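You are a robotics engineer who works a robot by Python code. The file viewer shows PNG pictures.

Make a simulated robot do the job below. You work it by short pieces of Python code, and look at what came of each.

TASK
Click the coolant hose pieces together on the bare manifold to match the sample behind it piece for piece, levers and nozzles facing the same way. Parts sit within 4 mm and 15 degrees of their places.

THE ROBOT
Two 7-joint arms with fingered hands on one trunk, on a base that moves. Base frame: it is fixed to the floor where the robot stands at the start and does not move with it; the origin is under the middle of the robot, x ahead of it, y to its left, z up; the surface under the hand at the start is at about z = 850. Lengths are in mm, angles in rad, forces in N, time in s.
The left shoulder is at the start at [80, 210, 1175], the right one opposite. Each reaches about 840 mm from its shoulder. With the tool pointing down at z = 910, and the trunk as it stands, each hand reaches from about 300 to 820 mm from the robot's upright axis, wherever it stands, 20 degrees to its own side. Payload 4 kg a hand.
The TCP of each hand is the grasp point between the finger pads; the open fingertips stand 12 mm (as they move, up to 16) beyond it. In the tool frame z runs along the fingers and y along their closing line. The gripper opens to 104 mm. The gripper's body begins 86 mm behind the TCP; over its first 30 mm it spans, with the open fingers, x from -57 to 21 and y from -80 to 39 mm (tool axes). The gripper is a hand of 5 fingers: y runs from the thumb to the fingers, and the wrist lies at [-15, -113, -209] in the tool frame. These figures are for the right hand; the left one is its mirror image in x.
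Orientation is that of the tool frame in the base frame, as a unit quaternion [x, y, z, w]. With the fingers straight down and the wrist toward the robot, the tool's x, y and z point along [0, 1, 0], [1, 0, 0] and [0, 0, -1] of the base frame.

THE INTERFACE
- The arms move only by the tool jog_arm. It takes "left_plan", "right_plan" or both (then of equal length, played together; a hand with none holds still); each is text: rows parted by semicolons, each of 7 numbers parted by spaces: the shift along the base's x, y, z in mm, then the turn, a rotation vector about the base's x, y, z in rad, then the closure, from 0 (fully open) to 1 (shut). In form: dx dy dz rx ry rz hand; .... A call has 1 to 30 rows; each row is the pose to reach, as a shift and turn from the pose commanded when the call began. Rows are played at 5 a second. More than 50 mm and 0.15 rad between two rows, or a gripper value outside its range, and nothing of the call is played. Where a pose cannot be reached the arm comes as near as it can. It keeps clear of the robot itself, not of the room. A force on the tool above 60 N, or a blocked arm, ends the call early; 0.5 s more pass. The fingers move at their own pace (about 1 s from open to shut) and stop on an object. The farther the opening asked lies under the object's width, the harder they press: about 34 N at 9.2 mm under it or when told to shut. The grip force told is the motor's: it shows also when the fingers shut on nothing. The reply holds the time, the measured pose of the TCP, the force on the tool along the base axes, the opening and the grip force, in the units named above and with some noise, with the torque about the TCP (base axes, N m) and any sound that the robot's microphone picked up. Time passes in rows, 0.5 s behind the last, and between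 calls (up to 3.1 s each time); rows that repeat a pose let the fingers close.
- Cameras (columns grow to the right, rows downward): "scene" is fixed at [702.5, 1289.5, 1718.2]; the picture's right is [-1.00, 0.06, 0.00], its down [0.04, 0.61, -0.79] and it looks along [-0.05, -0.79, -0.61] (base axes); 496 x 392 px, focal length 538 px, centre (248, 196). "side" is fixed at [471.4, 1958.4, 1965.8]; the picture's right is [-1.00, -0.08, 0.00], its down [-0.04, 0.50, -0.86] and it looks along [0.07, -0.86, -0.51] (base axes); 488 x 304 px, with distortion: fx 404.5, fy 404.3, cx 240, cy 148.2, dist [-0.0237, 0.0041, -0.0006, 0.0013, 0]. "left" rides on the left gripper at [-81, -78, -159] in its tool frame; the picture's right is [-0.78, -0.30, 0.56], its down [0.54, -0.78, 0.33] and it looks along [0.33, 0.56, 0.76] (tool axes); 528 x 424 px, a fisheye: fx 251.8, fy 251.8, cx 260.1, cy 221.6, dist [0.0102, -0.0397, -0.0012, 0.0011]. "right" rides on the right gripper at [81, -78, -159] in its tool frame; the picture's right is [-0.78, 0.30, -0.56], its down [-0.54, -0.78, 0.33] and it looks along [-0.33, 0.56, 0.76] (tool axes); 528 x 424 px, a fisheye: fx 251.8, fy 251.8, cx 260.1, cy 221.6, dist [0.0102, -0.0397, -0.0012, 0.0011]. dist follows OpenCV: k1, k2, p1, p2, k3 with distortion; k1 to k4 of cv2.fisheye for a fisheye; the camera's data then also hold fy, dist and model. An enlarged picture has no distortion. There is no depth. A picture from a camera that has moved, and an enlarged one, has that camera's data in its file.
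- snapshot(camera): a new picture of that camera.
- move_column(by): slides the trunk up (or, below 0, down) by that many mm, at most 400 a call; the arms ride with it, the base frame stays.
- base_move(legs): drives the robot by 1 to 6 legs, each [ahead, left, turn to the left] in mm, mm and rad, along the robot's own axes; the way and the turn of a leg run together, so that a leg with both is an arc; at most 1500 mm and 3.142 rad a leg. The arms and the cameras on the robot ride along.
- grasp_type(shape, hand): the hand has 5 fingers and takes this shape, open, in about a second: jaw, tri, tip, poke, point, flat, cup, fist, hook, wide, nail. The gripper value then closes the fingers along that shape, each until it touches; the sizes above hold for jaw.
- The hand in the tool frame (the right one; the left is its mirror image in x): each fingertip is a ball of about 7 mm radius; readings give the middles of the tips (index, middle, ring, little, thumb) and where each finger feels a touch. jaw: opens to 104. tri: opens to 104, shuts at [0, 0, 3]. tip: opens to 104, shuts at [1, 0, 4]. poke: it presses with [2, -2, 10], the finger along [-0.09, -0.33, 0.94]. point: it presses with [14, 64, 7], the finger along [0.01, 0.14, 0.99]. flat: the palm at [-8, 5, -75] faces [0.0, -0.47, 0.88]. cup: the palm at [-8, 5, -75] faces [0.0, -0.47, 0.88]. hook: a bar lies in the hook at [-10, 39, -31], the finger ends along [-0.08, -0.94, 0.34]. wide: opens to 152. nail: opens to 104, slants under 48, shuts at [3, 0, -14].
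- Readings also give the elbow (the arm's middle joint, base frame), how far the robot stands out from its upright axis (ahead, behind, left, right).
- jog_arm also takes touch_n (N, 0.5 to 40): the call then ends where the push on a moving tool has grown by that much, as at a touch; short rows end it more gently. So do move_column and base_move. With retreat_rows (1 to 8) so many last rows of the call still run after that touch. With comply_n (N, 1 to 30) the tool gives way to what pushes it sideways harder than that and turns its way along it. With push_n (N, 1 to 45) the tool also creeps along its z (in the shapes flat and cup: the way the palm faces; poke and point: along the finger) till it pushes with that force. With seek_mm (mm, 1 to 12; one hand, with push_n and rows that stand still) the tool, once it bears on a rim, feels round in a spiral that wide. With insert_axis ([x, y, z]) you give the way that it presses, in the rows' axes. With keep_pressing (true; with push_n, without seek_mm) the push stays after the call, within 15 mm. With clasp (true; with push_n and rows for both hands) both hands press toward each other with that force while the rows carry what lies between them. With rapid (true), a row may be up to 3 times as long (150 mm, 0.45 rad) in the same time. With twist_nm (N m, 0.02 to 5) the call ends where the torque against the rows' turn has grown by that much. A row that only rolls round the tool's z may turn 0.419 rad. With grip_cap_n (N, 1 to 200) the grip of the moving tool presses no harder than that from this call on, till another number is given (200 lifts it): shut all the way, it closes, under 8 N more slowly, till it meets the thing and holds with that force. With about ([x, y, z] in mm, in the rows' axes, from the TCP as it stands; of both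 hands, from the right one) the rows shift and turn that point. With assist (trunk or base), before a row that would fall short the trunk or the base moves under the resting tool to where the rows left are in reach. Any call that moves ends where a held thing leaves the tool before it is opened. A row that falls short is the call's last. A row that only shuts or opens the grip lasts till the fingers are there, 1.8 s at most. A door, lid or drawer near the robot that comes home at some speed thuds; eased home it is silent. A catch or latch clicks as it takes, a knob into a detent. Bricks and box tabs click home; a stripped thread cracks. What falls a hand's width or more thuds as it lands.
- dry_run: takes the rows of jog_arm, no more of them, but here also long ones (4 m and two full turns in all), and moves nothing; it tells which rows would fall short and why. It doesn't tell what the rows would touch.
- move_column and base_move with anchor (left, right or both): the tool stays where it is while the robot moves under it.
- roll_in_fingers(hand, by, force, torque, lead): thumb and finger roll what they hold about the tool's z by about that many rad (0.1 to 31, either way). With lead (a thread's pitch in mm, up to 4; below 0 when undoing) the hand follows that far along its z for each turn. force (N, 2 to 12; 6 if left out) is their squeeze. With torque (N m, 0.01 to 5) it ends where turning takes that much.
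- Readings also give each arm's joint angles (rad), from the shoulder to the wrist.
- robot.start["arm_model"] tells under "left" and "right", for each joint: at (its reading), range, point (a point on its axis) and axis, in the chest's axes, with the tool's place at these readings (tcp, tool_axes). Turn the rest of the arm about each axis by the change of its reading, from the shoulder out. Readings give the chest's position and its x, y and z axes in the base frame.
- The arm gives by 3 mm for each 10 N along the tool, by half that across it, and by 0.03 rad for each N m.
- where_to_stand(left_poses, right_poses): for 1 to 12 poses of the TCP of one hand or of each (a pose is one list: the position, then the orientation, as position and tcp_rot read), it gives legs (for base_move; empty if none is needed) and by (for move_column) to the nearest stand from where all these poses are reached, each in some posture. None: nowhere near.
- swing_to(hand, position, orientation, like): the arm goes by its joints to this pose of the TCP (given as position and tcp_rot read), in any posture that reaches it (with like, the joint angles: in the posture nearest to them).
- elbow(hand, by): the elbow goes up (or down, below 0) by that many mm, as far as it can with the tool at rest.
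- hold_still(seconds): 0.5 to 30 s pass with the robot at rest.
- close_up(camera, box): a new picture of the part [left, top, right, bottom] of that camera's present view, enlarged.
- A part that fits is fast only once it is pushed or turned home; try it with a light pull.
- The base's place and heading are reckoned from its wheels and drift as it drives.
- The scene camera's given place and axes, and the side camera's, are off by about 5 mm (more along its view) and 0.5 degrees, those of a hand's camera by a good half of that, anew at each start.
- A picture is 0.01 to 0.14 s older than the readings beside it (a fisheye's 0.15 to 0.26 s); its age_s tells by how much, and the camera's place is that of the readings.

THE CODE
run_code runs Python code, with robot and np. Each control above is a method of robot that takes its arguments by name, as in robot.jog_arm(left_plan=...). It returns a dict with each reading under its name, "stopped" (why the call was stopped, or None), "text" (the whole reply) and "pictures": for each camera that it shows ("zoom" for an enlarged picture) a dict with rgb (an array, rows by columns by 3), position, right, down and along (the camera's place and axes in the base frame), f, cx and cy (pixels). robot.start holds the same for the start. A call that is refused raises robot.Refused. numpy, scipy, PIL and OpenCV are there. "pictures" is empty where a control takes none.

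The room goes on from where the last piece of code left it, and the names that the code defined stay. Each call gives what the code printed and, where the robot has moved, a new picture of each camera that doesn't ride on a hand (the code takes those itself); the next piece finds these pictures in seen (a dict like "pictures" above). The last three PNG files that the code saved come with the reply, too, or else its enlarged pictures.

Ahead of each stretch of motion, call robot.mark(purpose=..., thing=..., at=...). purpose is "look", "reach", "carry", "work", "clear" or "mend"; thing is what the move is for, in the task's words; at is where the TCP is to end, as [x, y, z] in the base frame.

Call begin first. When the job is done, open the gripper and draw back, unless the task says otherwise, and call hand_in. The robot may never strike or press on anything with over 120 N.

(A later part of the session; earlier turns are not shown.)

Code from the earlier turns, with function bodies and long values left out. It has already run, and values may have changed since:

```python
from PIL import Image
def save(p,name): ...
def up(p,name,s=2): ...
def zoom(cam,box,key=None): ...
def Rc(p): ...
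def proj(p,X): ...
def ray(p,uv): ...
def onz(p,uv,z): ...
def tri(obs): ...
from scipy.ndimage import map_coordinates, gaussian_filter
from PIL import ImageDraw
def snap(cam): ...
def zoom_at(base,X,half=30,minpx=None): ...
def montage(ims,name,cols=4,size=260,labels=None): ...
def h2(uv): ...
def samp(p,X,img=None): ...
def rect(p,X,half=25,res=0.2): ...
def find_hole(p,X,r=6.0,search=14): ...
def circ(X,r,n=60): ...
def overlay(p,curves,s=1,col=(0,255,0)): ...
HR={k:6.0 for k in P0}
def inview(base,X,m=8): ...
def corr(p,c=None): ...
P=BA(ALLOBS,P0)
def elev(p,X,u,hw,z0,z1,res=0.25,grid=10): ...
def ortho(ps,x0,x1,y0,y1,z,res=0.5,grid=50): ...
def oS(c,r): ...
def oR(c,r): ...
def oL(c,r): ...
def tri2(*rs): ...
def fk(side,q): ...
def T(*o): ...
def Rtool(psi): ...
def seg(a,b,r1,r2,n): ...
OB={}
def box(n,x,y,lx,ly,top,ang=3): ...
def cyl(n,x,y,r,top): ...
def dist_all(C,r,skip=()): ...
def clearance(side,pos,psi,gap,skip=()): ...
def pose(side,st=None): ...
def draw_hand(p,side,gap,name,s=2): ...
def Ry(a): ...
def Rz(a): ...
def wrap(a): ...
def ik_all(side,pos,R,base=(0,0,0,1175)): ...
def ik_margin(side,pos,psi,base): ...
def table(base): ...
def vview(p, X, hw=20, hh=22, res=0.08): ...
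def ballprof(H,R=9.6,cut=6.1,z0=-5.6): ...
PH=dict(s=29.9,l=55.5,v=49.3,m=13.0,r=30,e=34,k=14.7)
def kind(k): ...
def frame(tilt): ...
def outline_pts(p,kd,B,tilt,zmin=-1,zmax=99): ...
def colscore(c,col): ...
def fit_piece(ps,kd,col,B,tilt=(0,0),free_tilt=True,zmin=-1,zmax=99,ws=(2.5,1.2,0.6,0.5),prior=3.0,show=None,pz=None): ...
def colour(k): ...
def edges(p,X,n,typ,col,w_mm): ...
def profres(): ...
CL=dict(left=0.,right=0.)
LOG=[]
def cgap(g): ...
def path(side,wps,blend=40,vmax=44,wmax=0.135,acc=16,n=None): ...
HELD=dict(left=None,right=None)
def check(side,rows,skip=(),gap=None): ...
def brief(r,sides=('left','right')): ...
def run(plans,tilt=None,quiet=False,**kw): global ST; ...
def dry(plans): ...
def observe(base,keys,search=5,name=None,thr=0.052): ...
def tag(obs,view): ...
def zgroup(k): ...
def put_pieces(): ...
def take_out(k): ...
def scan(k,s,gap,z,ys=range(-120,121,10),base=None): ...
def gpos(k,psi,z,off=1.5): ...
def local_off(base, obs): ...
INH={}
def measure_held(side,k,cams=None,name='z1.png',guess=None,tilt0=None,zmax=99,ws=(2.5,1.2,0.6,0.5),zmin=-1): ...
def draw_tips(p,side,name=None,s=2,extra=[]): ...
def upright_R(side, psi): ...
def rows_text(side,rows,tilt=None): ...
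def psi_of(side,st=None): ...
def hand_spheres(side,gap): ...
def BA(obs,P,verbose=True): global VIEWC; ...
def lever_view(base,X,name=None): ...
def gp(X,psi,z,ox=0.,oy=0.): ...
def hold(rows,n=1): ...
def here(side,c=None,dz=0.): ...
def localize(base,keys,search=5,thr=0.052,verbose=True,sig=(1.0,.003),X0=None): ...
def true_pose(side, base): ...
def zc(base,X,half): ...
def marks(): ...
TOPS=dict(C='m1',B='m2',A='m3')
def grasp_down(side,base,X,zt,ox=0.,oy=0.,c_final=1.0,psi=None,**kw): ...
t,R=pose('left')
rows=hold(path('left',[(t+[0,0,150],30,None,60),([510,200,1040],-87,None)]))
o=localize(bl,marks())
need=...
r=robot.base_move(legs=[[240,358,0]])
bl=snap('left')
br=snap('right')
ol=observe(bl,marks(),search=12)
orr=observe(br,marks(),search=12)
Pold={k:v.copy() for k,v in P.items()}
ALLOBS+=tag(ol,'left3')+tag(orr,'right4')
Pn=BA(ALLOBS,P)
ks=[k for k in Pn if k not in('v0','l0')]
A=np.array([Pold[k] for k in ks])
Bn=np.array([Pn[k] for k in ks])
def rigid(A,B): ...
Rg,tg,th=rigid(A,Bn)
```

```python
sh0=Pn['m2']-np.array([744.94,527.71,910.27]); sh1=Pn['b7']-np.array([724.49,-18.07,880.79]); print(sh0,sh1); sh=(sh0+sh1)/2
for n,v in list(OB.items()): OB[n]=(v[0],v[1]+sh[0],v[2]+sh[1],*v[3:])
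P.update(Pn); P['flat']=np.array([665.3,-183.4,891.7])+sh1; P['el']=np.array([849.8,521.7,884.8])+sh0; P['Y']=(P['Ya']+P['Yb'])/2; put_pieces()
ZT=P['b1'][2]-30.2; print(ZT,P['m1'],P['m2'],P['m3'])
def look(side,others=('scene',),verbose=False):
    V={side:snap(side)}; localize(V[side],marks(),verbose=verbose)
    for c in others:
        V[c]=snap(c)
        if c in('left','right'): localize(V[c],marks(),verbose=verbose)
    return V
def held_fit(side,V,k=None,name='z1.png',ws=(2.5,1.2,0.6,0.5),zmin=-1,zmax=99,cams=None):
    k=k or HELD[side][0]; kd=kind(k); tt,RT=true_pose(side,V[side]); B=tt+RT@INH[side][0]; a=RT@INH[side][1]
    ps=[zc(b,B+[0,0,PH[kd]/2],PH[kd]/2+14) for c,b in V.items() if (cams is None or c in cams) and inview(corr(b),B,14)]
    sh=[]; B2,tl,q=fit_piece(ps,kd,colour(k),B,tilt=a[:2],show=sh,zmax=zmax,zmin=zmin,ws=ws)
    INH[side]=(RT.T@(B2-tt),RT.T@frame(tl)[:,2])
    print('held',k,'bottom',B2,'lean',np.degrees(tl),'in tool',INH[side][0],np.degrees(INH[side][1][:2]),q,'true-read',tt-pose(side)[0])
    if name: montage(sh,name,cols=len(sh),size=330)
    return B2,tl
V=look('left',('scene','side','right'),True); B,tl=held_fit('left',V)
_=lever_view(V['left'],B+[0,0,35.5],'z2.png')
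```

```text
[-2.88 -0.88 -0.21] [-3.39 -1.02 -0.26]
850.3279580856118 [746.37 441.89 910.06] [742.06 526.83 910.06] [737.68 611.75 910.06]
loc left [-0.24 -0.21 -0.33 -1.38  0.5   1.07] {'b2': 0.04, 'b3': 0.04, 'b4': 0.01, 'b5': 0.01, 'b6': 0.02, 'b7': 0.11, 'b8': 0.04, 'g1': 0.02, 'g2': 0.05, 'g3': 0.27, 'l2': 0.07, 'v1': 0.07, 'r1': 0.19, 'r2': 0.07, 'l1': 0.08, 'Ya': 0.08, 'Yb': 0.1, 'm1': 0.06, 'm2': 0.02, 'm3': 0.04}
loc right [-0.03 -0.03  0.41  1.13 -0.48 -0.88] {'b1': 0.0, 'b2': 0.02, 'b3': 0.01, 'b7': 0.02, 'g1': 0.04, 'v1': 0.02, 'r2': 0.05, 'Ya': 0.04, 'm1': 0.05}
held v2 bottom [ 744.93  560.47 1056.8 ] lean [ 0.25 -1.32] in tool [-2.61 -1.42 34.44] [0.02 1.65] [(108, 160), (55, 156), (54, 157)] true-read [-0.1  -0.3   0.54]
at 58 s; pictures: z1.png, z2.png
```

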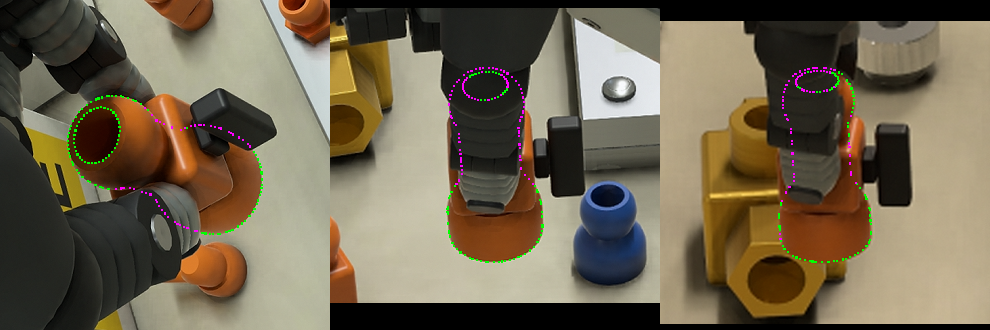

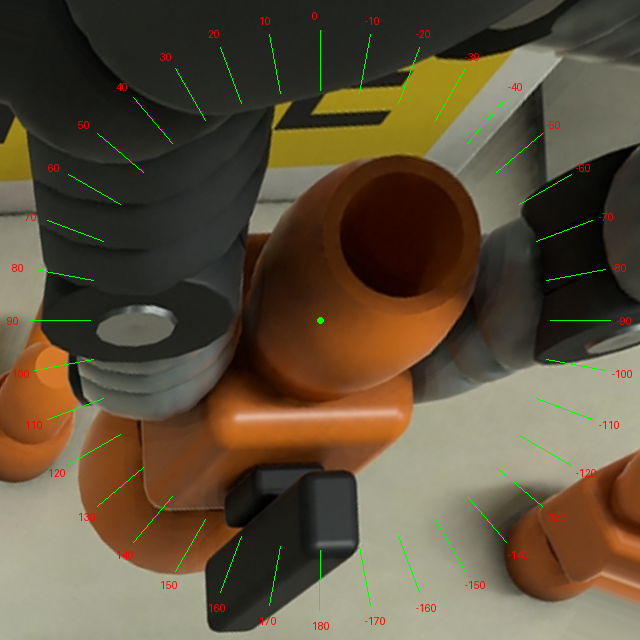

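```python
def hover_target(side,X,psi,h,dread=np.zeros(3)):
    Ru,tl=upright_R(side,psi); return X+[0,0,h]-Ru@INH[side][0]-dread, tl
tcp,tl=hover_target('left',P['m2'],-86.5,5); print(tcp,np.degrees(tl))
rows=hold(path('left',[(tcp+[0,0,50],-86.5,None,30),(tcp,-86.5,None)],vmax=32,acc=12)); print(check('left',rows))
robot.mark(purpose='carry',thing='valve onto the middle port',at=list(tcp-[0,0,15]))
r=run({'left':rows},tilt={'left':np.r_[tl,4]})
V=look('left',('scene','side','right'),True); B,tl=held_fit('left',V); print('offset',B-P['m2'])
up(zoom_at(V['scene'],P['m2']+[0,0,15],45),'z2.png')
```

```text
[744.68 526.56 949.52] [-0.12  1.65]
((np.float64(28.1), 'm2', 8), (np.float64(4.5), 'm2', 8))
t 59.8 stopped None ["left joints allow a turn about the tool's z of: [2.094, -3.665]"]
  left [745.0, 526.0, 948.1] psi -86.7 lean [0.06 1.72] F [0.0, 0.6, -1.1] T [0.02, -0.02, -0.05] gap 15.7 grip 34.1 elbow [488.6, 789.1, 1110.4] q [ 0.84  1.2  -1.34  1.35  1.75 -1.37 -1.09]
loc left [-1.27 -2.15 -2.43  0.4  -0.09  1.29] {'b2': 0.07, 'b3': 0.03, 'b4': 0.05, 'b5': 0.02, 'g1': 0.01, 'g2': 0.02, 'm1': 0.04, 'm3': 0.03}
loc right [-0.25  0.34 -0.22  0.35 -1.19 -0.68] {'b1': 0.01, 'b2': 0.06, 'b3': 0.04, 'b7': 0.02, 'g1': 0.02, 'v1': 0.02, 'r2': 0.04, 'Ya': 0.03, 'm1': 0.03}
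held v2 bottom [741.97 524.8  915.15] lean [ 2.04 -1.81] in tool [-1.98 -0.58 36.2 ] [1.73 3.65] [(55, 159), (40, 156), (38, 156)] true-read [-0.95 -0.57  3.25]
offset [-0.08 -2.02  5.1 ]
at 60 s; pictures: scene, side, z1.png, z2.png
```

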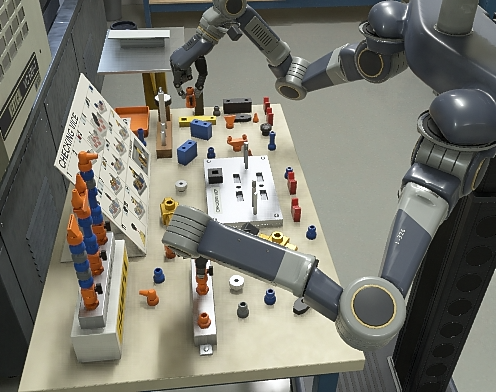

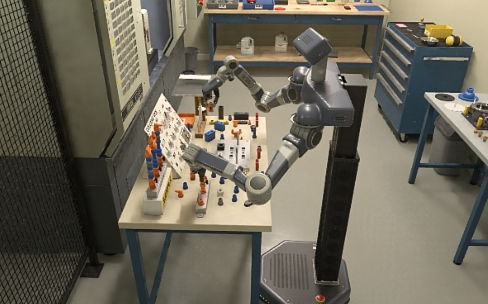

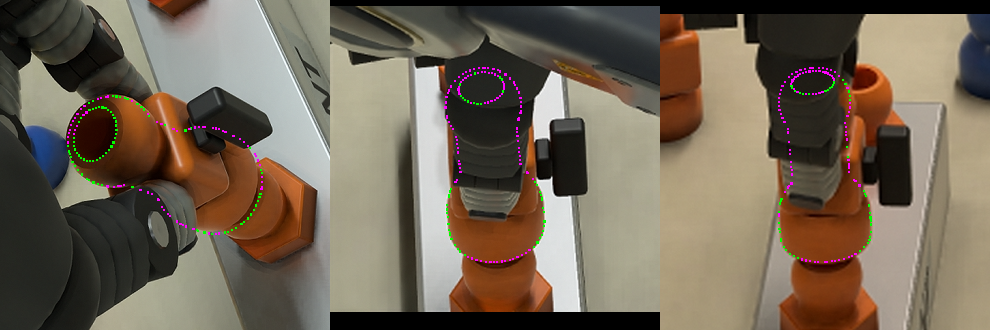

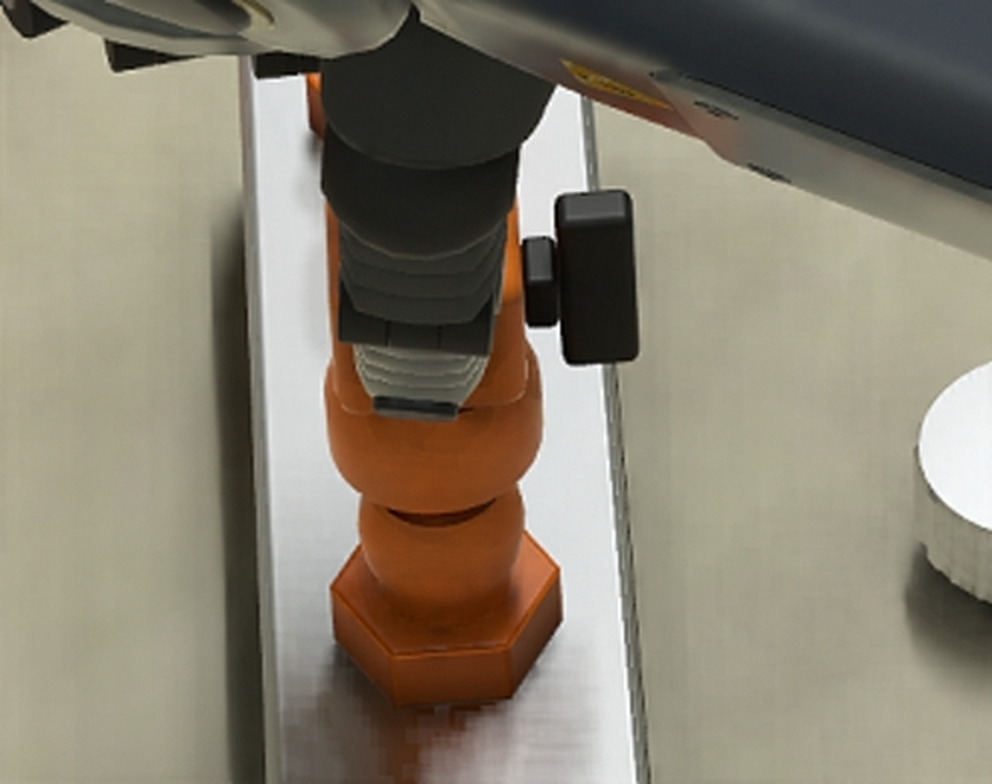

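```python
INH['left']=(np.array([-2.61,-1.42,34.44]),np.array([0.0003,0.0288,-0.9996]))
tt,RT=true_pose('left',V['left']); print('before',tt,tt+RT@INH['left'][0]-P['m2'])
r=robot.hold_still(seconds=0.5); ST=r; brief(r,('left',))
V=look('left',('scene','side'),True); tt,RT=true_pose('left',V['left']); B=tt+RT@INH['left'][0]; a=RT@INH['left'][1]; print('after',tt,B-P['m2'],np.degrees(a[:2]))
def show_model(V,kd,B,tl,name='z1.png',size=440):
    ims=[]
    for c,b in V.items():
        if not inview(corr(b),B,14): continue
        p=zc(b,B+[0,0,PH[kd]/2],PH[kd]/2+14); L,n,typ=outline_pts(p,kd,B,tl); uv=proj(p,L@frame(tl).T+B); c=(uv.min(0)+uv.max(0))/2; h=max(uv.max(0)-uv.min(0))/2*1.5; s=size/(2*h)
        im=Image.fromarray(p['rgb']).transform((size,size),Image.EXTENT,(c[0]-h+.5,c[1]-h+.5,c[0]+h+.5,c[1]+h+.5),Image.BICUBIC); d=ImageDraw.Draw(im)
        for (u,v) in (uv-c+h)*s: d.rectangle([u-.6,v-.6,u+.6,v+.6],fill=(0,255,0))
        ims.append(im)
    montage(ims,name,cols=len(ims),size=size)
show_model(V,'v',B,a[:2])
```

```text
before [744.05 525.43 951.35] [-0.75 -1.17  6.83]
t 60.3 stopped None []
  left [745.0, 526.2, 948.5] psi -86.7 lean [0.06 1.72] F [-0.8, 0.9, 0.2] T [0.0, 0.0, 0.02] gap 15.7 grip 33.8 elbow [488.6, 789.1, 1110.4] q [ 0.84  1.2  -1.34  1.35  1.75 -1.37 -1.09]
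loc left [ 0.69 -1.4  -0.16  1.05  0.93  0.69] {'b2': 0.03, 'b3': 0.03, 'b4': 0.04, 'b5': 0.03, 'b6': 0.03, 'b7': 0.04, 'b8': 0.05, 'g1': 0.02, 'g2': 0.03, 'g3': 0.07, 'l2': 0.01, 'r1': 0.08, 'r2': 0.05, 'l1': 0.06, 'Ya': 0.02, 'm1': 0.03, 'm3': 0.06}
after [743.91 525.49 948.77] [-0.85 -1.11  4.25] [0.14 0.07]
at 60 s; pictures: scene, side, z1.png
```

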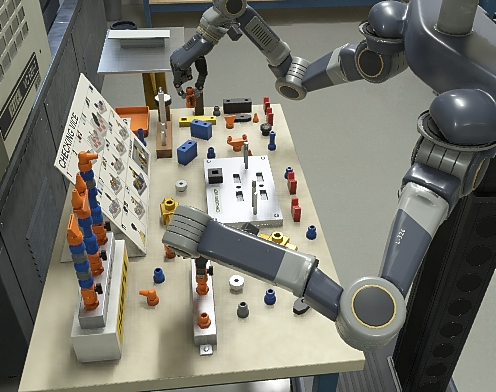

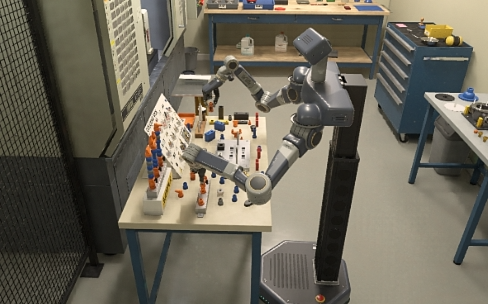

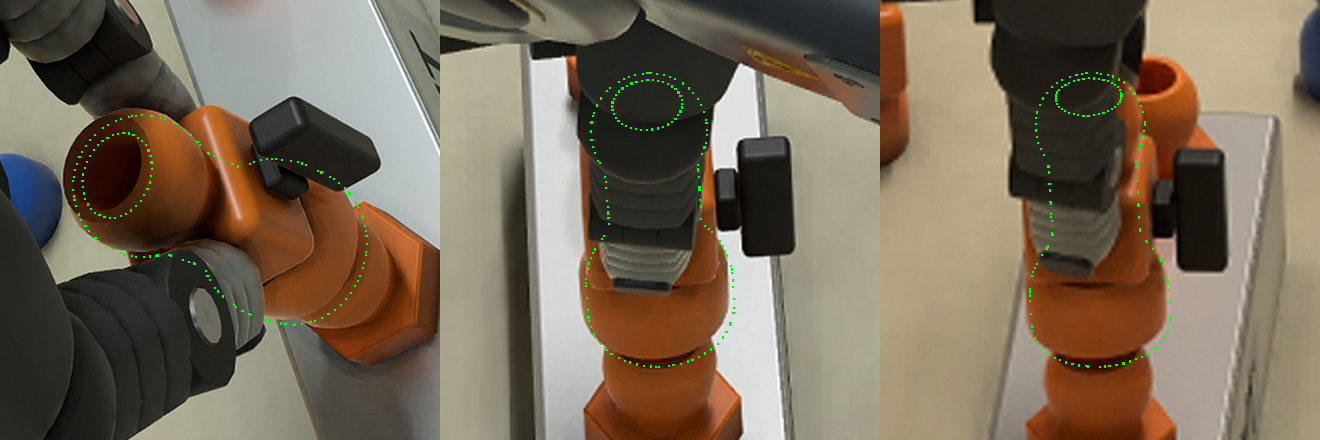

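```python
def edges(p,X,n,typ,col,w_mm):
    uv=proj(p,X); D=(X-p['position'])@p['along']; ppm=p['f']/D.mean(); ts=np.arange(-w_mm-.9,w_mm+.91,0.06)
    Q=uv[:,None,:]+n[:,None,:]*ts[None,:,None]*ppm; im=p['rgb'].astype(float)
    C=np.stack([map_coordinates(im[...,c],[Q[...,1],Q[...,0]],order=1,mode='nearest') for c in range(3)],-1)
    from scipy.ndimage import gaussian_filter1d as g1
    sg=max(1.2,0.8/ppm/0.06); S=C.sum(-1); Sm=g1(S,8,axis=1)+40; gl=g1(S,sg,axis=1,order=1)/Sm; gm=np.linalg.norm(g1(C,sg,axis=1,order=1),axis=2)/Sm
    if col in 'bo':
        cs=colscore(C,col); gc=-g1(cs,8,axis=1,order=1); thr=0.02 if col=='b' else .15
        inside=np.roll(cs,12,axis=1)>thr; G=gm*(0.6+0.4*np.clip(gc/0.002,0,1))*inside
    else: G=gm
    G=np.where(typ[:,None]==1,gl,G); G[:,abs(ts)>w_mm]=0; j=G.argmax(1); i=np.arange(len(j)); st=G[i,j]
    H,W=im.shape[:2]; ok=(st>0.002)&(abs(ts[j])<w_mm-.07)&(uv[:,0]>3)&(uv[:,0]<W-4)&(uv[:,1]>3)&(uv[:,1]<H-4)
    if col in 'bo':
        rim=cs[i,np.minimum(j+10,len(ts)-1)]>thr; ok&=(typ==0)|rim
    return uv+n*ts[j][:,None]*ppm,ok,ppm
B,tl=held_fit('left',V,ws=(2.0,1.5,1.0,.6,.5)); print('offset',B-P['m2']); show_model(V,'v',B,tl,'z2.png')
```

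```text
held v2 bottom [742.14 524.64 914.98] lean [ 0.05 -0.28] in tool [-1.75 -0.27 33.8 ] [-0.1   1.99] [(101, 160), (50, 156), (60, 155)] true-read [-1.09 -0.71  0.27]
offset [ 0.08 -2.19  4.92]
at 60 s; pictures: z1.png, z2.png
```

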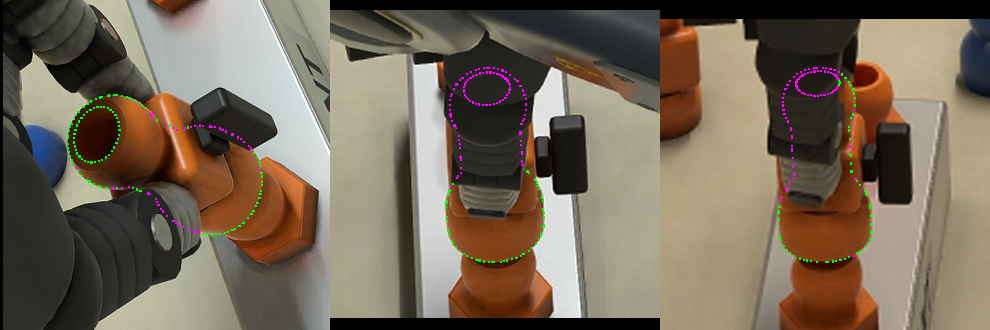

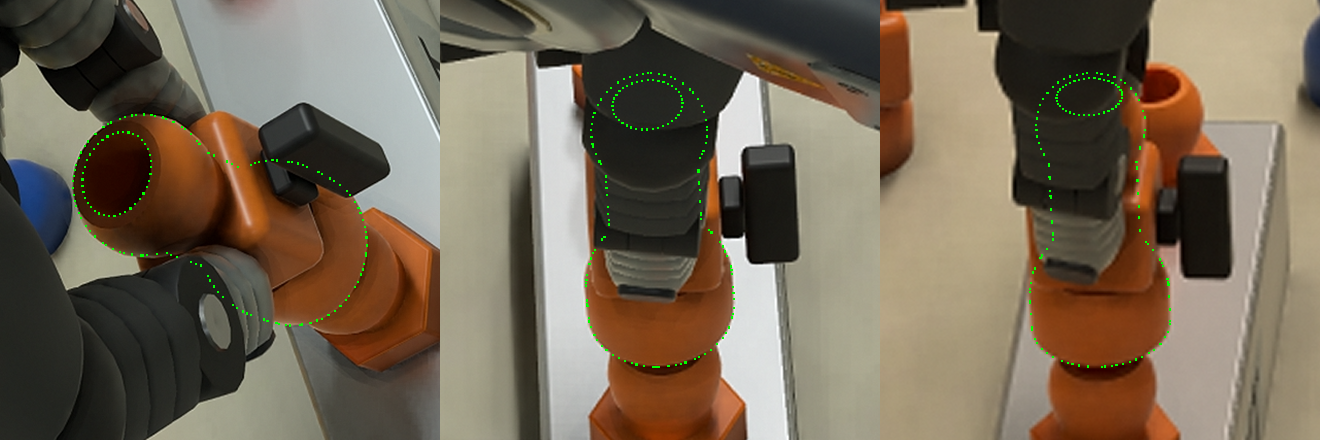

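```python
t,R=pose('left'); ps=psi_of('left'); d=P['m2']-B; z_home=t[2]+d[2]-9.7; print('home TCP z',z_home)
rows=np.array([np.r_[t[:2]+d[:2],z,ps,1.0] for z in np.arange(t[2]-1.5,z_home-2.1,-2)])
robot.mark(purpose='work',thing='click the valve onto the middle port',at=list(np.r_[t[:2]+d[:2],z_home]))
r=run({'left':rows},tilt={'left':'keep'},touch_n=5); print(r['left_touch'])
V=look('left',('scene','side'),True); B,tl=held_fit('left',V,ws=(2.0,1.5,1.0,.6,.5)); print('offset',B-P['m2'])
```

```text
home TCP z 933.8769944802054
t 62.3 stopped None ["left joints allow a turn about the tool's z of: [2.094, -3.665]"]
  left [743.6, 528.8, 935.0] psi -86.7 lean [-0.05  1.72] F [0.8, 0.4, 4.2] T [0.04, 0.03, 0.03] gap 15.9 grip 34.5 elbow [484.8, 790.6, 1099.5] q [ 0.84  1.17 -1.35  1.34  1.73 -1.36 -1.12]
[[0.0, 12.0, 2.5], None, None, None, [-0.2, -10.1, 2.1]]
loc left [ 1.22 -3.07  1.12  1.27 -0.16 -1.68] {'b2': 0.02, 'b3': 0.01, 'b4': 0.06, 'b5': 0.05, 'b6': 0.1, 'b7': 0.03, 'b8': 0.11, 'g1': 0.02, 'g2': 0.02, 'l2': 0.06, 'r1': 0.14, 'r2': 0.04, 'l1': 0.04, 'Ya': 0.06, 'm1': 0.02, 'm3': 0.06}
held v2 bottom [742.09 527.5  901.49] lean [-0.68 -0.21] in tool [ 0.48 -2.19 32.99] [-0.67  1.8 ] [(112, 161), (47, 156), (57, 155)] true-read [-1.93 -2.58 -0.47]
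offset [ 0.03  0.67 -8.56]
at 62 s; pictures: scene, side, z1.png
```

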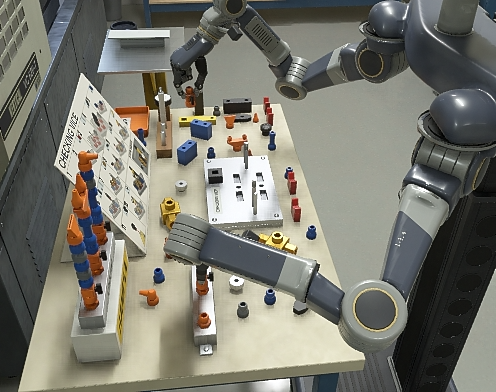

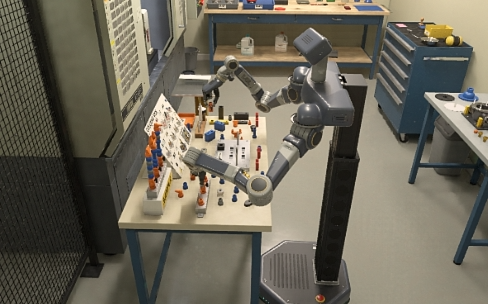

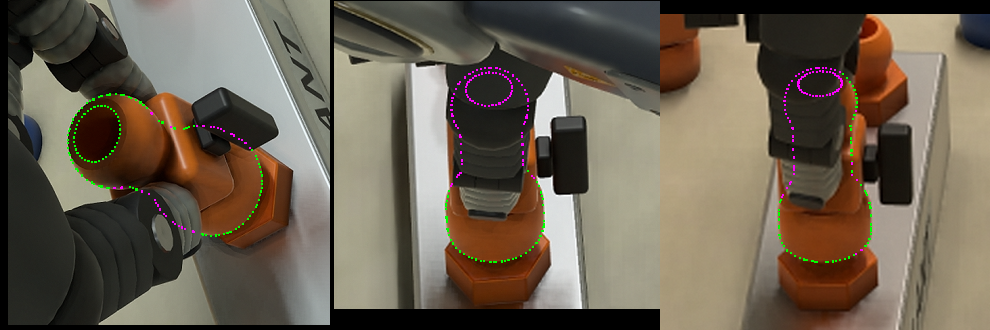

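```python
t,R=pose('left'); ps=psi_of('left')
rows=np.array([np.r_[t[:2],t[2]-dz,ps,1.0] for dz in np.arange(1.5,9.1,1.5)])
r=run({'left':hold(rows)},tilt={'left':'keep'},touch_n=21); print(r['left_touch'])
V=look('left',('scene','side'),True); B,tl=held_fit('left',V,ws=(2.0,1.5,1.0,.6,.5)); print('offset',B-P['m2'])
```

```text
t 63.9 stopped None ["left joints allow a turn about the tool's z of: [2.094, -3.665]", 'heard: snap']
  left [744.0, 528.2, 933.0] psi -86.7 lean [-0.17  1.94] F [-0.4, 3.4, 18.3] T [0.0, 0.05, -0.01] gap 17.6 grip 33.6 elbow [486.9, 790.5, 1103.7] q [ 0.84  1.18 -1.37  1.33  1.74 -1.35 -1.13]
[[0.1, 13.2, 3.5], None, None, None, [0.1, -8.8, 2.2]]
loc left [ 1.09 -2.67  1.67  0.18 -1.83 -1.49] {'b2': 0.05, 'b3': 0.02, 'b4': 0.08, 'b5': 0.01, 'b6': 0.02, 'b7': 0.05, 'b8': 0.1, 'g1': 0.0, 'g2': 0.09, 'r2': 0.02, 'l1': 0.02, 'Ya': 0.09, 'm1': 0.02, 'm3': 0.02}
held v2 bottom [742.01 527.16 900.43] lean [ 0.06 -0.46] in tool [-0.13 -2.7  31.42] [0.07 2.32] [(100, 160), (47, 156), (51, 155)] true-read [-1.78 -2.71 -1.08]
offset [-0.05  0.34 -9.63]
at 64 s; pictures: scene, side, z1.png
```

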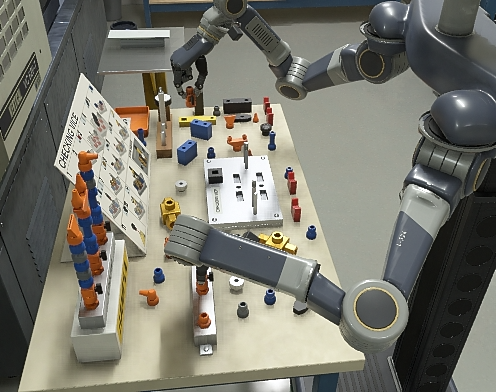

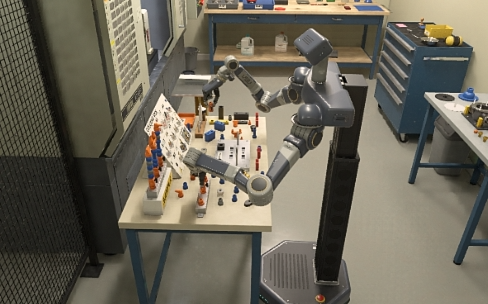

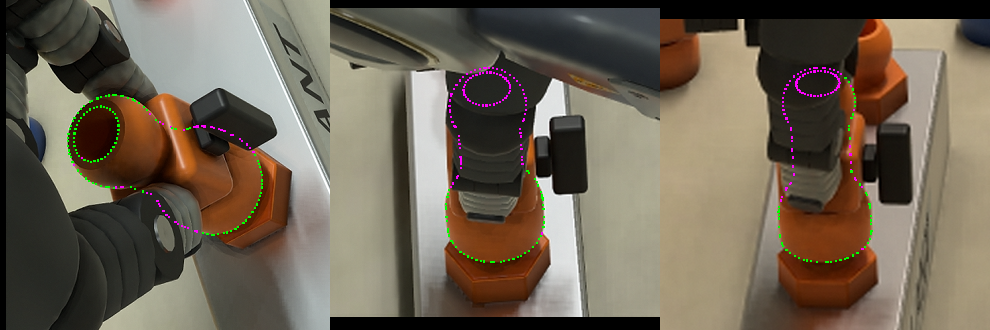

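```python
def rel(side,ds,c=None,**kw):
    global ST
    cs=[CL[side] if c is None else c]*len(ds) if not isinstance(c,(list,tuple)) else c
    r=robot.jog_arm(**{side+'_plan':'; '.join('%.2f %.2f %.2f 0 0 0 %.3f'%(*d,cc) for d,cc in zip(ds,cs))},**kw); ST=r; CL[side]=cs[-1]; LOG.append({k:v for k,v in r.items() if k!='pictures'})
    print('t',r['t'],'|',r['stopped'],'|',[l for l in r['text'].split('\n') if l.startswith('heard')],r[side+'_position'],'F',r[side+'_wrist_force'],r.get(side+'_mean force'),'gap',r[side+'_finger_gap'],r[side+'_grasp_force'])
    return r
r=rel('left',[(0,0,3),(0,0,6.5),(0,0,9),(0,0,9),(0,0,9)])
```

```text
t 65.0 | None | [] [743.5, 528.6, 932.6] F [0.4, 2.5, 2.2] [-0.7, 2.02, 3.04] gap 17.6 34.1
at 65 s; pictures: scene, side
```

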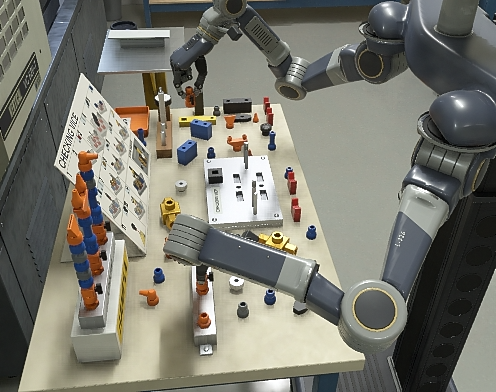

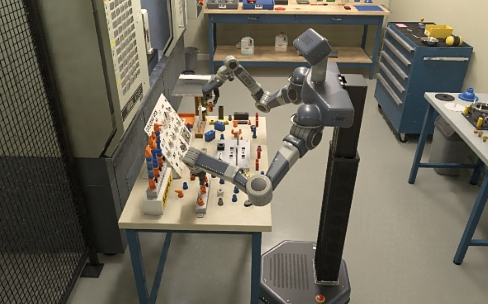

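```python
r=rel('left',[(0,0,1.5),(0,0,3),(0,0,4),(0,0,4)],touch_n=7)
```

```text
t 66.5 | stopped in row 4 (left hand): the force on the tool changed by as much as was asked; the commanded pose now lies on the row's line, as far along as the tool got | [] [743.6, 528.7, 933.0] F [0.1, 0.4, -2.5] None gap 17.2 33.8
at 66 s; pictures: scene, side
```

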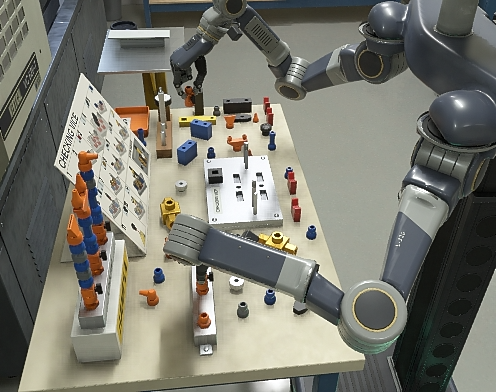

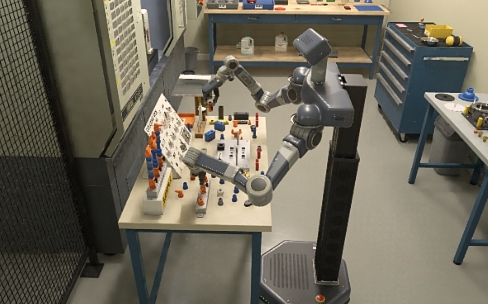

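```python
STK=dict(A=['m3'],B=['m2'],C=['m1']); PITCH=dict(s=20.5,l=46.1,v=39.9)
def stack_add(S,k):
    name='t'+S+str(len(STK[S])); top=P[STK[S][-1]]+[0,0,PITCH[kind(k)]]; STK[S].append(name); P[name]=top; HR[name]=6.0; TOPS[S]=name
    m=P[STK[S][0]]; cyl('S'+S,m[0],m[1],12.5,top[2]-16); cyl('S'+S+'_',m[0],m[1],9.6,top[2]); cyl('S'+S+'lever',m[0]-19,m[1]-1,6,937)
    return name
def leave(side,wps,gap=38,up_=40,nhold=2,extra=None,go=True,c_end=None,**kw):
    t,R=pose(side); c0=CL[side]; CL[side]=cgap(gap)
    rows=hold(path(side,[(t+[0,0,up_],None,None,22)]+wps,**kw),nhold); ck=check(side,rows); CL[side]=c0
    rows=np.vstack([here(side,cgap(gap)),rows]); plans={side:rows}; plans.update(extra or {})
    d=dry(plans); print(ck,d,len(rows))
    if go:
        assert d==['every row is in reach'] and ck[0][0]>2,'check'
        HELD[side]=None
        return run(plans,tilt={side:np.r_[0,0,6]})
    return rows
def survey_stack(S,cams,name=None,k=None):
    # top piece of a stack, fitted in the given views
    nm=STK[S][-1]; kd=kind(k); B=P[nm]-[0,0,PH[kd]]; sh=[]
    ps=[zc(b,B+[0,0,PH[kd]/2],PH[kd]/2+14) for b in cams if inview(corr(b),B,14) and inview(corr(b),P[nm],14)]
    B2,tl,q=fit_piece(ps,kd,colour(k),B,show=sh,ws=(1.8,1.2,.6,.5)); top=B2+frame(tl)[:,2]*PH[kd]; m=P[STK[S][0]]
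    print('stack',S,nm,'top off axis',(top-m)[:2],'z',top[2].round(2),'expected',P[nm][2].round(2),'lean',np.degrees(tl),q)
    if name: montage(sh,name,cols=len(sh),size=330)
    return top
stack_add('B','v2'); HELD['left']=None
g=gp(P['v1'],30.7,925,-0.5)
robot.mark(purpose='reach',thing='third valve',at=list(gp(P['v1'],30.7,882)))
r=leave('left',[(g+[0,0,70],30.7,None,35),(g,30.7,None)],up_=65)
V=look('left',('scene','side','right'),True); tt,RT=true_pose('left',V['left']); print(tt-pose('left')[0],'valve in tool',RT.T@(P['v1']-tt)); _=observe(V['scene'],['v1'])
survey_stack('B',V.values(),'z1.png','v2'); _=lever_view(V['left'],P['v1']-[0,0,15],'z2.png')
```

```text
((np.float64(5.0), 'SB', 0), (999, '', 0)) ['every row is in reach'] 24
t 72.0 stopped None ["left joints allow a turn about the tool's z of: [2.793, -1.222]"]
  left [816.6, 382.9, 926.9] psi 30.7 lean [ 0.1  -0.06] F [-0.5, -0.3, 0.1] T [-0.01, -0.03, -0.01] gap 38.2 grip 0.0 elbow [604.9, 619.2, 1141.5] q [ 0.1   1.31 -1.52  1.26  0.66 -1.61  1.68]
loc left [-0.28  1.34  0.58  0.86  0.66 -0.76] {'b2': 0.03, 'g2': 0.01, 'v1': 0.02, 'm1': 0.03}
loc right [-0.26  0.65 -0.24 -0.45  0.34 -0.48] {'b2': 0.03, 'b3': 0.03, 'b7': 0.03, 'g1': 0.05, 'v1': 0.03, 'r2': 0.03, 'Ya': 0.02, 'm1': 0.03}
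[-1.31  0.76 -0.68] valve in tool [-1.88  0.51 26.18]
scene v1 [ 0.01 -0.01] 0.059 | 
stack B tB1 top off axis [-0.01 -0.39] z 949.86 expected 949.96 lean [-0.02 -0.49] [(23, 157), (133, 156), (109, 155)]
at 72 s; pictures: scene, side, z1.png, z2.png
```

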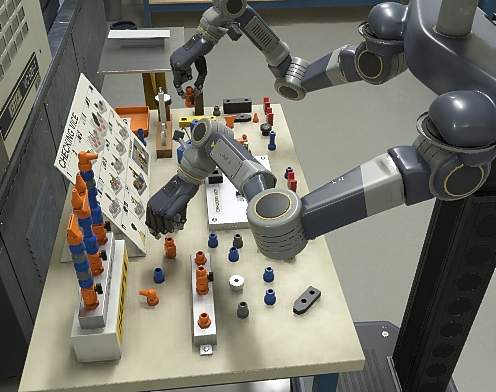

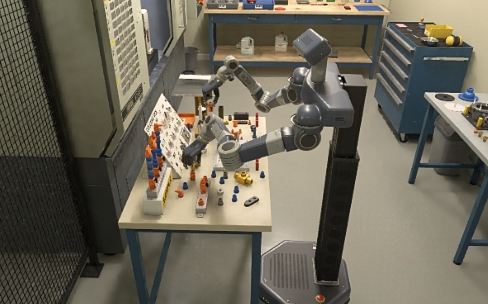

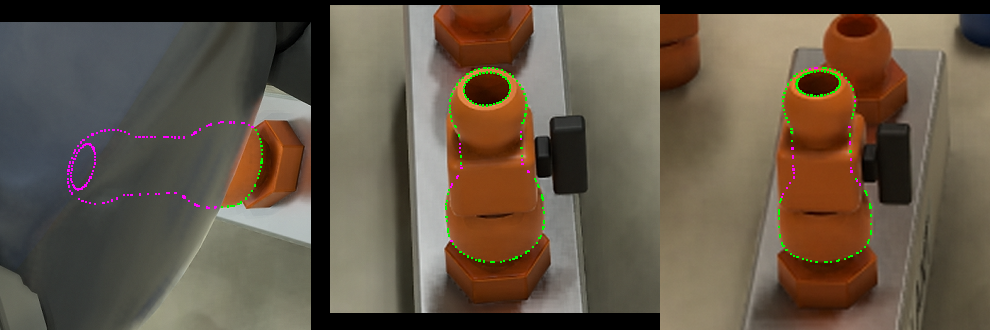

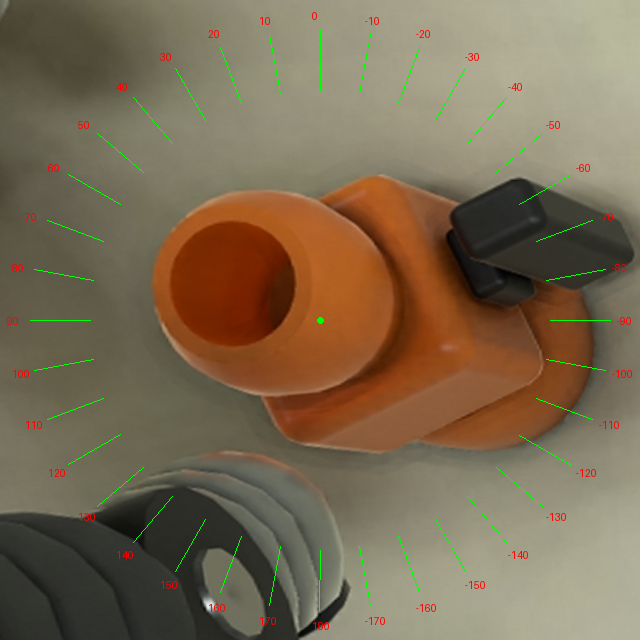

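```python
def grasp_down(side,base,k,zt,ox=0.,oy=0.,c_final=1.0,psi=None,X=None,**kw):
    X=P[k] if X is None else X
    tt,RT=true_pose(side,base); t,R=pose(side); ps=psi_of(side) if psi is None else np.radians(psi)
    goal=np.r_[X[:2],zt]-Rtool(ps)@[ox,oy,0]; d=goal-tt
    rows=path(side,[(t+[d[0],d[1],d[2]*0.45],np.degrees(ps),None,10),(t+d,np.degrees(ps),None)],vmax=20,acc=9)
    ck=check(side,rows,skip=(k,)); print('  clearance',ck[0]); assert ck[0][0]>kw.pop('minclear',1.5)
    if c_final is not None: rows=np.vstack([rows,rows[-1],np.r_[rows[-1,:4],c_final]])
    else: rows=hold(rows,2)
    r=run({side:rows},**kw); print('  aimed',t+d,'tips',np.array(r[side+'_fingertips'])[[0,4]].tolist(),r.get(side+'_touch'))
    t2,R2=pose(side); INH[side]=(R2.T@(np.r_[X[:2],ZT]-(t2+tt-t)),R2.T@[0,0,1.])
    if c_final is not None: INH[side][0][1]=0; take_out(k); HELD[side]=(k,INH[side][0][2],13)
    return r
def carry(side,S,psi,up_=70,via=[],h=5,top=None,over=45,extra=None,go=True,**kw):
    X=P[STK[S][-1]] if top is None else top; tcp,tl=hover_target(side,X,psi,h); t,R=pose(side)
    rows=hold(path(side,[(t+[0,0,up_],None,None,30)]+via+[(tcp+[0,0,over],psi,None,28),(tcp,psi,None)],acc=14,**kw),3)
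    plans={side:rows}; plans.update(extra or {}); ck=check(side,rows); d=dry(plans) if len(rows)<=30 else 'long'; print(ck,d,len(rows))
    if go:
        assert d==['every row is in reach'] and ck[0][0]>2 and ck[1][0]>1.5,'check'
        return run(plans,tilt={side:np.r_[tl,len(rows)-5]})
    return rows
r=grasp_down('left',V['left'],'v1',882.5,ox=-0.5)
assert r['left_finger_gap']>12
robot.mark(purpose='carry',thing='valve onto the left port',at=list(P['m3']+[0,0,23]))
r=carry('left','A',-86.5,up_=135,over=75)
V=look('left',('scene','side'),True); B,tl=held_fit('left',V,ws=(3,2.0,1.5,1.0,.6,.5)); print('offset',B-P['m3']); _=lever_view(V['left'],B+[0,0,35.5],'z2.png')
```

```text
clearance (np.float64(35.4), 'poster', 4)
t 75.0 stopped None ["left joints allow a turn about the tool's z of: [2.618, -1.047]"]
  left [817.5, 382.0, 883.2] psi 30.7 lean [ 0.1  -0.06] F [0.4, -0.1, 0.0] T [0.0, 0.01, -0.01] gap 16.3 grip 33.7 elbow [597.4, 614.3, 1119.7] q [ 0.09  1.24 -1.57  1.2   0.62 -1.53  1.71]
  aimed [817.67 382.02 883.18] tips [[0.6, 18.5, 3.7], [0.4, -12.0, 1.2]] [[0.4, 13.8, 3.6], None, None, None, [0.5, -7.5, 2.7]]
((np.float64(25.8), 'm3', 22), (np.float64(4.0), 'm3', 22)) ['every row is in reach'] 26
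t 80.9 stopped None ["left joints allow a turn about the tool's z of: [1.92, -3.84]"]
  left [738.1, 611.4, 947.7] psi -86.4 lean [0.23 0.01] F [0.3, 0.3, 0.5] T [-0.03, 0.02, 0.0] gap 16.2 grip 34.2 elbow [460.7, 809.4, 1112.5] q [ 0.97  1.21 -1.31  1.28  1.76 -1.5  -1.25]
loc left [ 2.72 -0.29  1.51 -0.56 -2.06 -0.98] {'b3': 0.05, 'b4': 0.04, 'b5': 0.03, 'b6': 0.02, 'g1': 0.02, 'g2': 0.07, 'm1': 0.07, 'tB1': 0.08}
held v1 bottom [737.43 610.29 916.47] lean [-0.42 -2.31] in tool [ 1.52  0.86 28.48] [-0.86  2.21] [(86, 160), (51, 156), (58, 156)] true-read [-2.09 -0.36 -2.74]
offset [-0.25 -1.47  6.41]
at 81 s; pictures: scene, side, z1.png, z2.png
```

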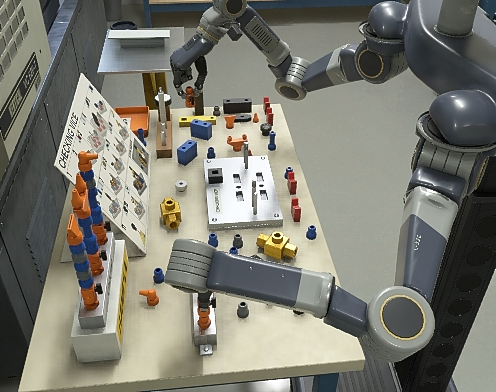

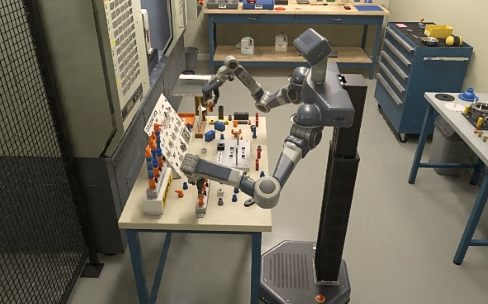

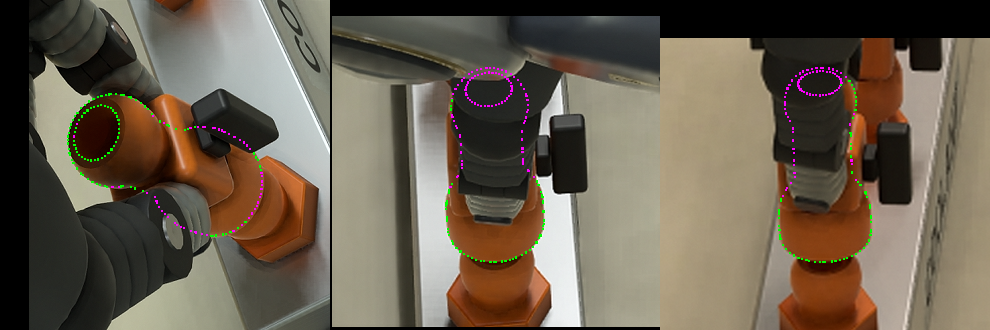

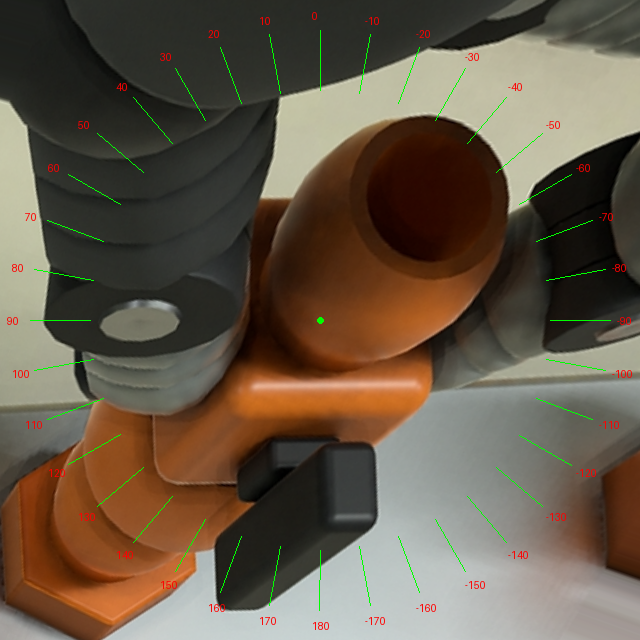

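```python
def heard(r): return ' '.join(l for l in r['text'].split('\n') if l.startswith('heard'))
def press(side,X,B,tl,depth=9.7,over=9.5,fmax=23,dpsi=0.,aim=(0,0),what='piece'):
    t,R=pose(side); ps=psi_of(side)+np.radians(dpsi); t0=np.arcsin(-R[:2,2]); dt=np.array(aim)-tl; tn=t0+dt
    bt=INH[side][0]; Rn=frame(tn)@Rtool(ps); d=X-B; base_=t+R@bt-Rn@bt+[d[0],d[1],0]; zh=base_[2]+d[2]-depth
    zs=list(np.linspace(base_[2],zh+2,5)[1:])+list(np.linspace(zh+2,zh-over,6)[1:])
    rows=hold(np.array([np.r_[base_[:2],z,ps,CL[side]] for z in zs]))
    robot.mark(purpose='work',thing='click the %s home'%what,at=[float(v) for v in np.r_[base_[:2],zh]])
    r=run({side:rows},tilt={side:np.r_[tn,1]},touch_n=fmax,quiet=True)
    print('press',r['stopped'] and r['stopped'][:20],'|',heard(r),'| pos',r[side+'_position'],'home z %.1f'%zh,'F',r[side+'_wrist_force'],'gap',r[side+'_finger_gap'],r[side+'_grasp_force'],r.get(side+'_touch'))
    return r
def pull(side,f=4.5):
    Fz=max(ST[side+'_wrist_force'][2],0); z0=ST[side+'_position'][2]; a=0.5*Fz
    ds=([a/2,a] if a>2 else [])+[a+1.3*i for i in range(1,8)]
    r=rel(side,[(0,0,z) for z in ds],touch_n=Fz+f); dz=r[side+'_position'][2]-z0
    ok=r['stopped'] is not None and dz<2.5; print('pull: rose %.1f'%dz,'HOLDS' if ok else 'NOT SURE'); return ok
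r=press('left',P['m3'],B,tl,dpsi=1.5,what='valve')
if 'snap' in heard(r): pull('left')
V=look('left',('scene','side'),True); B,tl=held_fit('left',V,ws=(3,2.0,1.5,1.0,.6,.5)); print('offset',B-P['m3'])
```

```text
press None | heard: snap | pos [737.7, 614.3, 930.7] home z 931.5 F [-2.6, 4.3, 18.9] gap 17.0 34.1 [[-0.5, 14.5, 2.7], None, None, None, [0.0, -8.0, 2.4]]
t 85.4 | None | ['heard: pop'] [740.2, 614.5, 940.7] F [0.2, 0.4, -0.6] None gap 16.9 34.1
pull: rose 10.0 NOT SURE
loc left [ 0.63 -2.44  0.37  0.7   1.11 -1.16] {'b2': 0.01, 'b3': 0.02, 'b4': 0.03, 'b5': 0.04, 'b6': 0.03, 'b7': 0.06, 'g1': 0.01, 'g2': 0.04, 'g3': 0.01, 'l2': 0.05, 'r1': 0.05, 'r2': 0.03, 'Ya': 0.05, 'm1': 0.03, 'tB1': 0.06}
held v1 bottom [738.45 610.61 908.37] lean [ 0.85 -1.01] in tool [-0.3   0.64 32.76] [0.07 3.21] [(94, 160), (47, 156), (49, 155)] true-read [-1.23 -1.98  0.38]
offset [ 0.76 -1.14 -1.68]
at 85 s; pictures: scene, side, z1.png
```

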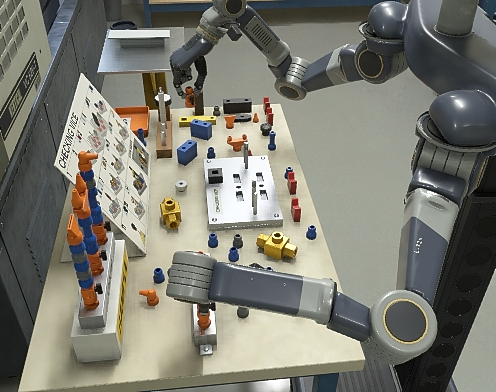

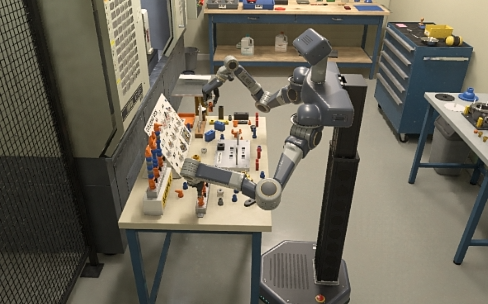

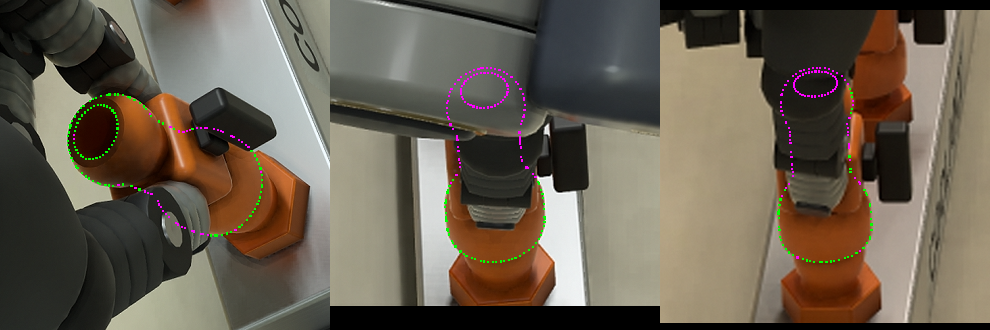

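```python
def pull(side,extra=3.7):
    Fz=max(ST[side+'_wrist_force'][2],0); z0=ST[side+'_position'][2]; a=0.47*Fz
    r=rel(side,[(0,0,z) for z in (a*.5,a,a+extra*.55,a+extra,a+extra,a+extra)]); dz=r[side+'_position'][2]-z0; F=r[side+'_mean force'][2]
    ok='pop' not in heard(r) and F<-2; print('pull: rose %.1f, force %.1f'%(dz,F),'HOLDS' if ok else 'NOT SURE'); return ok
robot.mark(purpose='mend',thing='valve on the left port: lift clear and press again',at=[739.4,615.6,947.4])
d=P['m3']-B
r=rel('left',[(0,0,3),(d[0],d[1],6.7),(d[0],d[1],6.7),(d[0],d[1],6.7),(d[0],d[1],6.7)])
V=look('left',('scene','side')); B,tl=held_fit('left',V,ws=(3,2.0,1.5,1.0,.6,.5)); print('offset',B-P['m3'])
r=press('left',P['m3'],B,tl,over=12,fmax=28,what='valve')
if 'snap' in heard(r): pull('left')
V=look('left',('scene','side')); B,tl=held_fit('left',V,ws=(3,2.0,1.5,1.0,.6,.5)); print('offset',B-P['m3'])
```

```text
t 86.4 | None | [] [737.9, 614.8, 948.3] F [0.2, 0.0, -0.2] [-0.33, -0.32, -0.09] gap 16.9 34.1
held v1 bottom [736.77 612.04 915.53] lean [ 0.19 -0.44] in tool [ 0.67 -0.4  32.07] [-0.6  2.5] [(95, 160), (52, 156), (56, 155)] true-read [-1.45 -2.04 -0.71]
offset [-0.91  0.29  5.47]
press None | heard: snap | pos [737.5, 616.2, 929.9] home z 933.1 F [-1.0, 3.3, 22.0] gap 18.2 34.0 [[0.5, 15.2, 3.1], None, None, None, [-0.6, -6.4, 2.2]]
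t 89.9 | None | [] [738.9, 615.6, 930.4] F [-0.8, 0.8, -6.0] [-0.75, 1.49, -5.3] gap 17.8 34.0
pull: rose 0.5, force -5.3 HOLDS
held v1 bottom [737.71 611.94 900.31] lean [ 0.04 -0.43] in tool [ 0.45  0.58 29.19] [-0.39  3.09] [(104, 160), (49, 156), (51, 155)] true-read [-1.62 -1.76 -0.95]
offset [ 0.03  0.18 -9.74]
at 90 s; pictures: scene, side, z1.png
```

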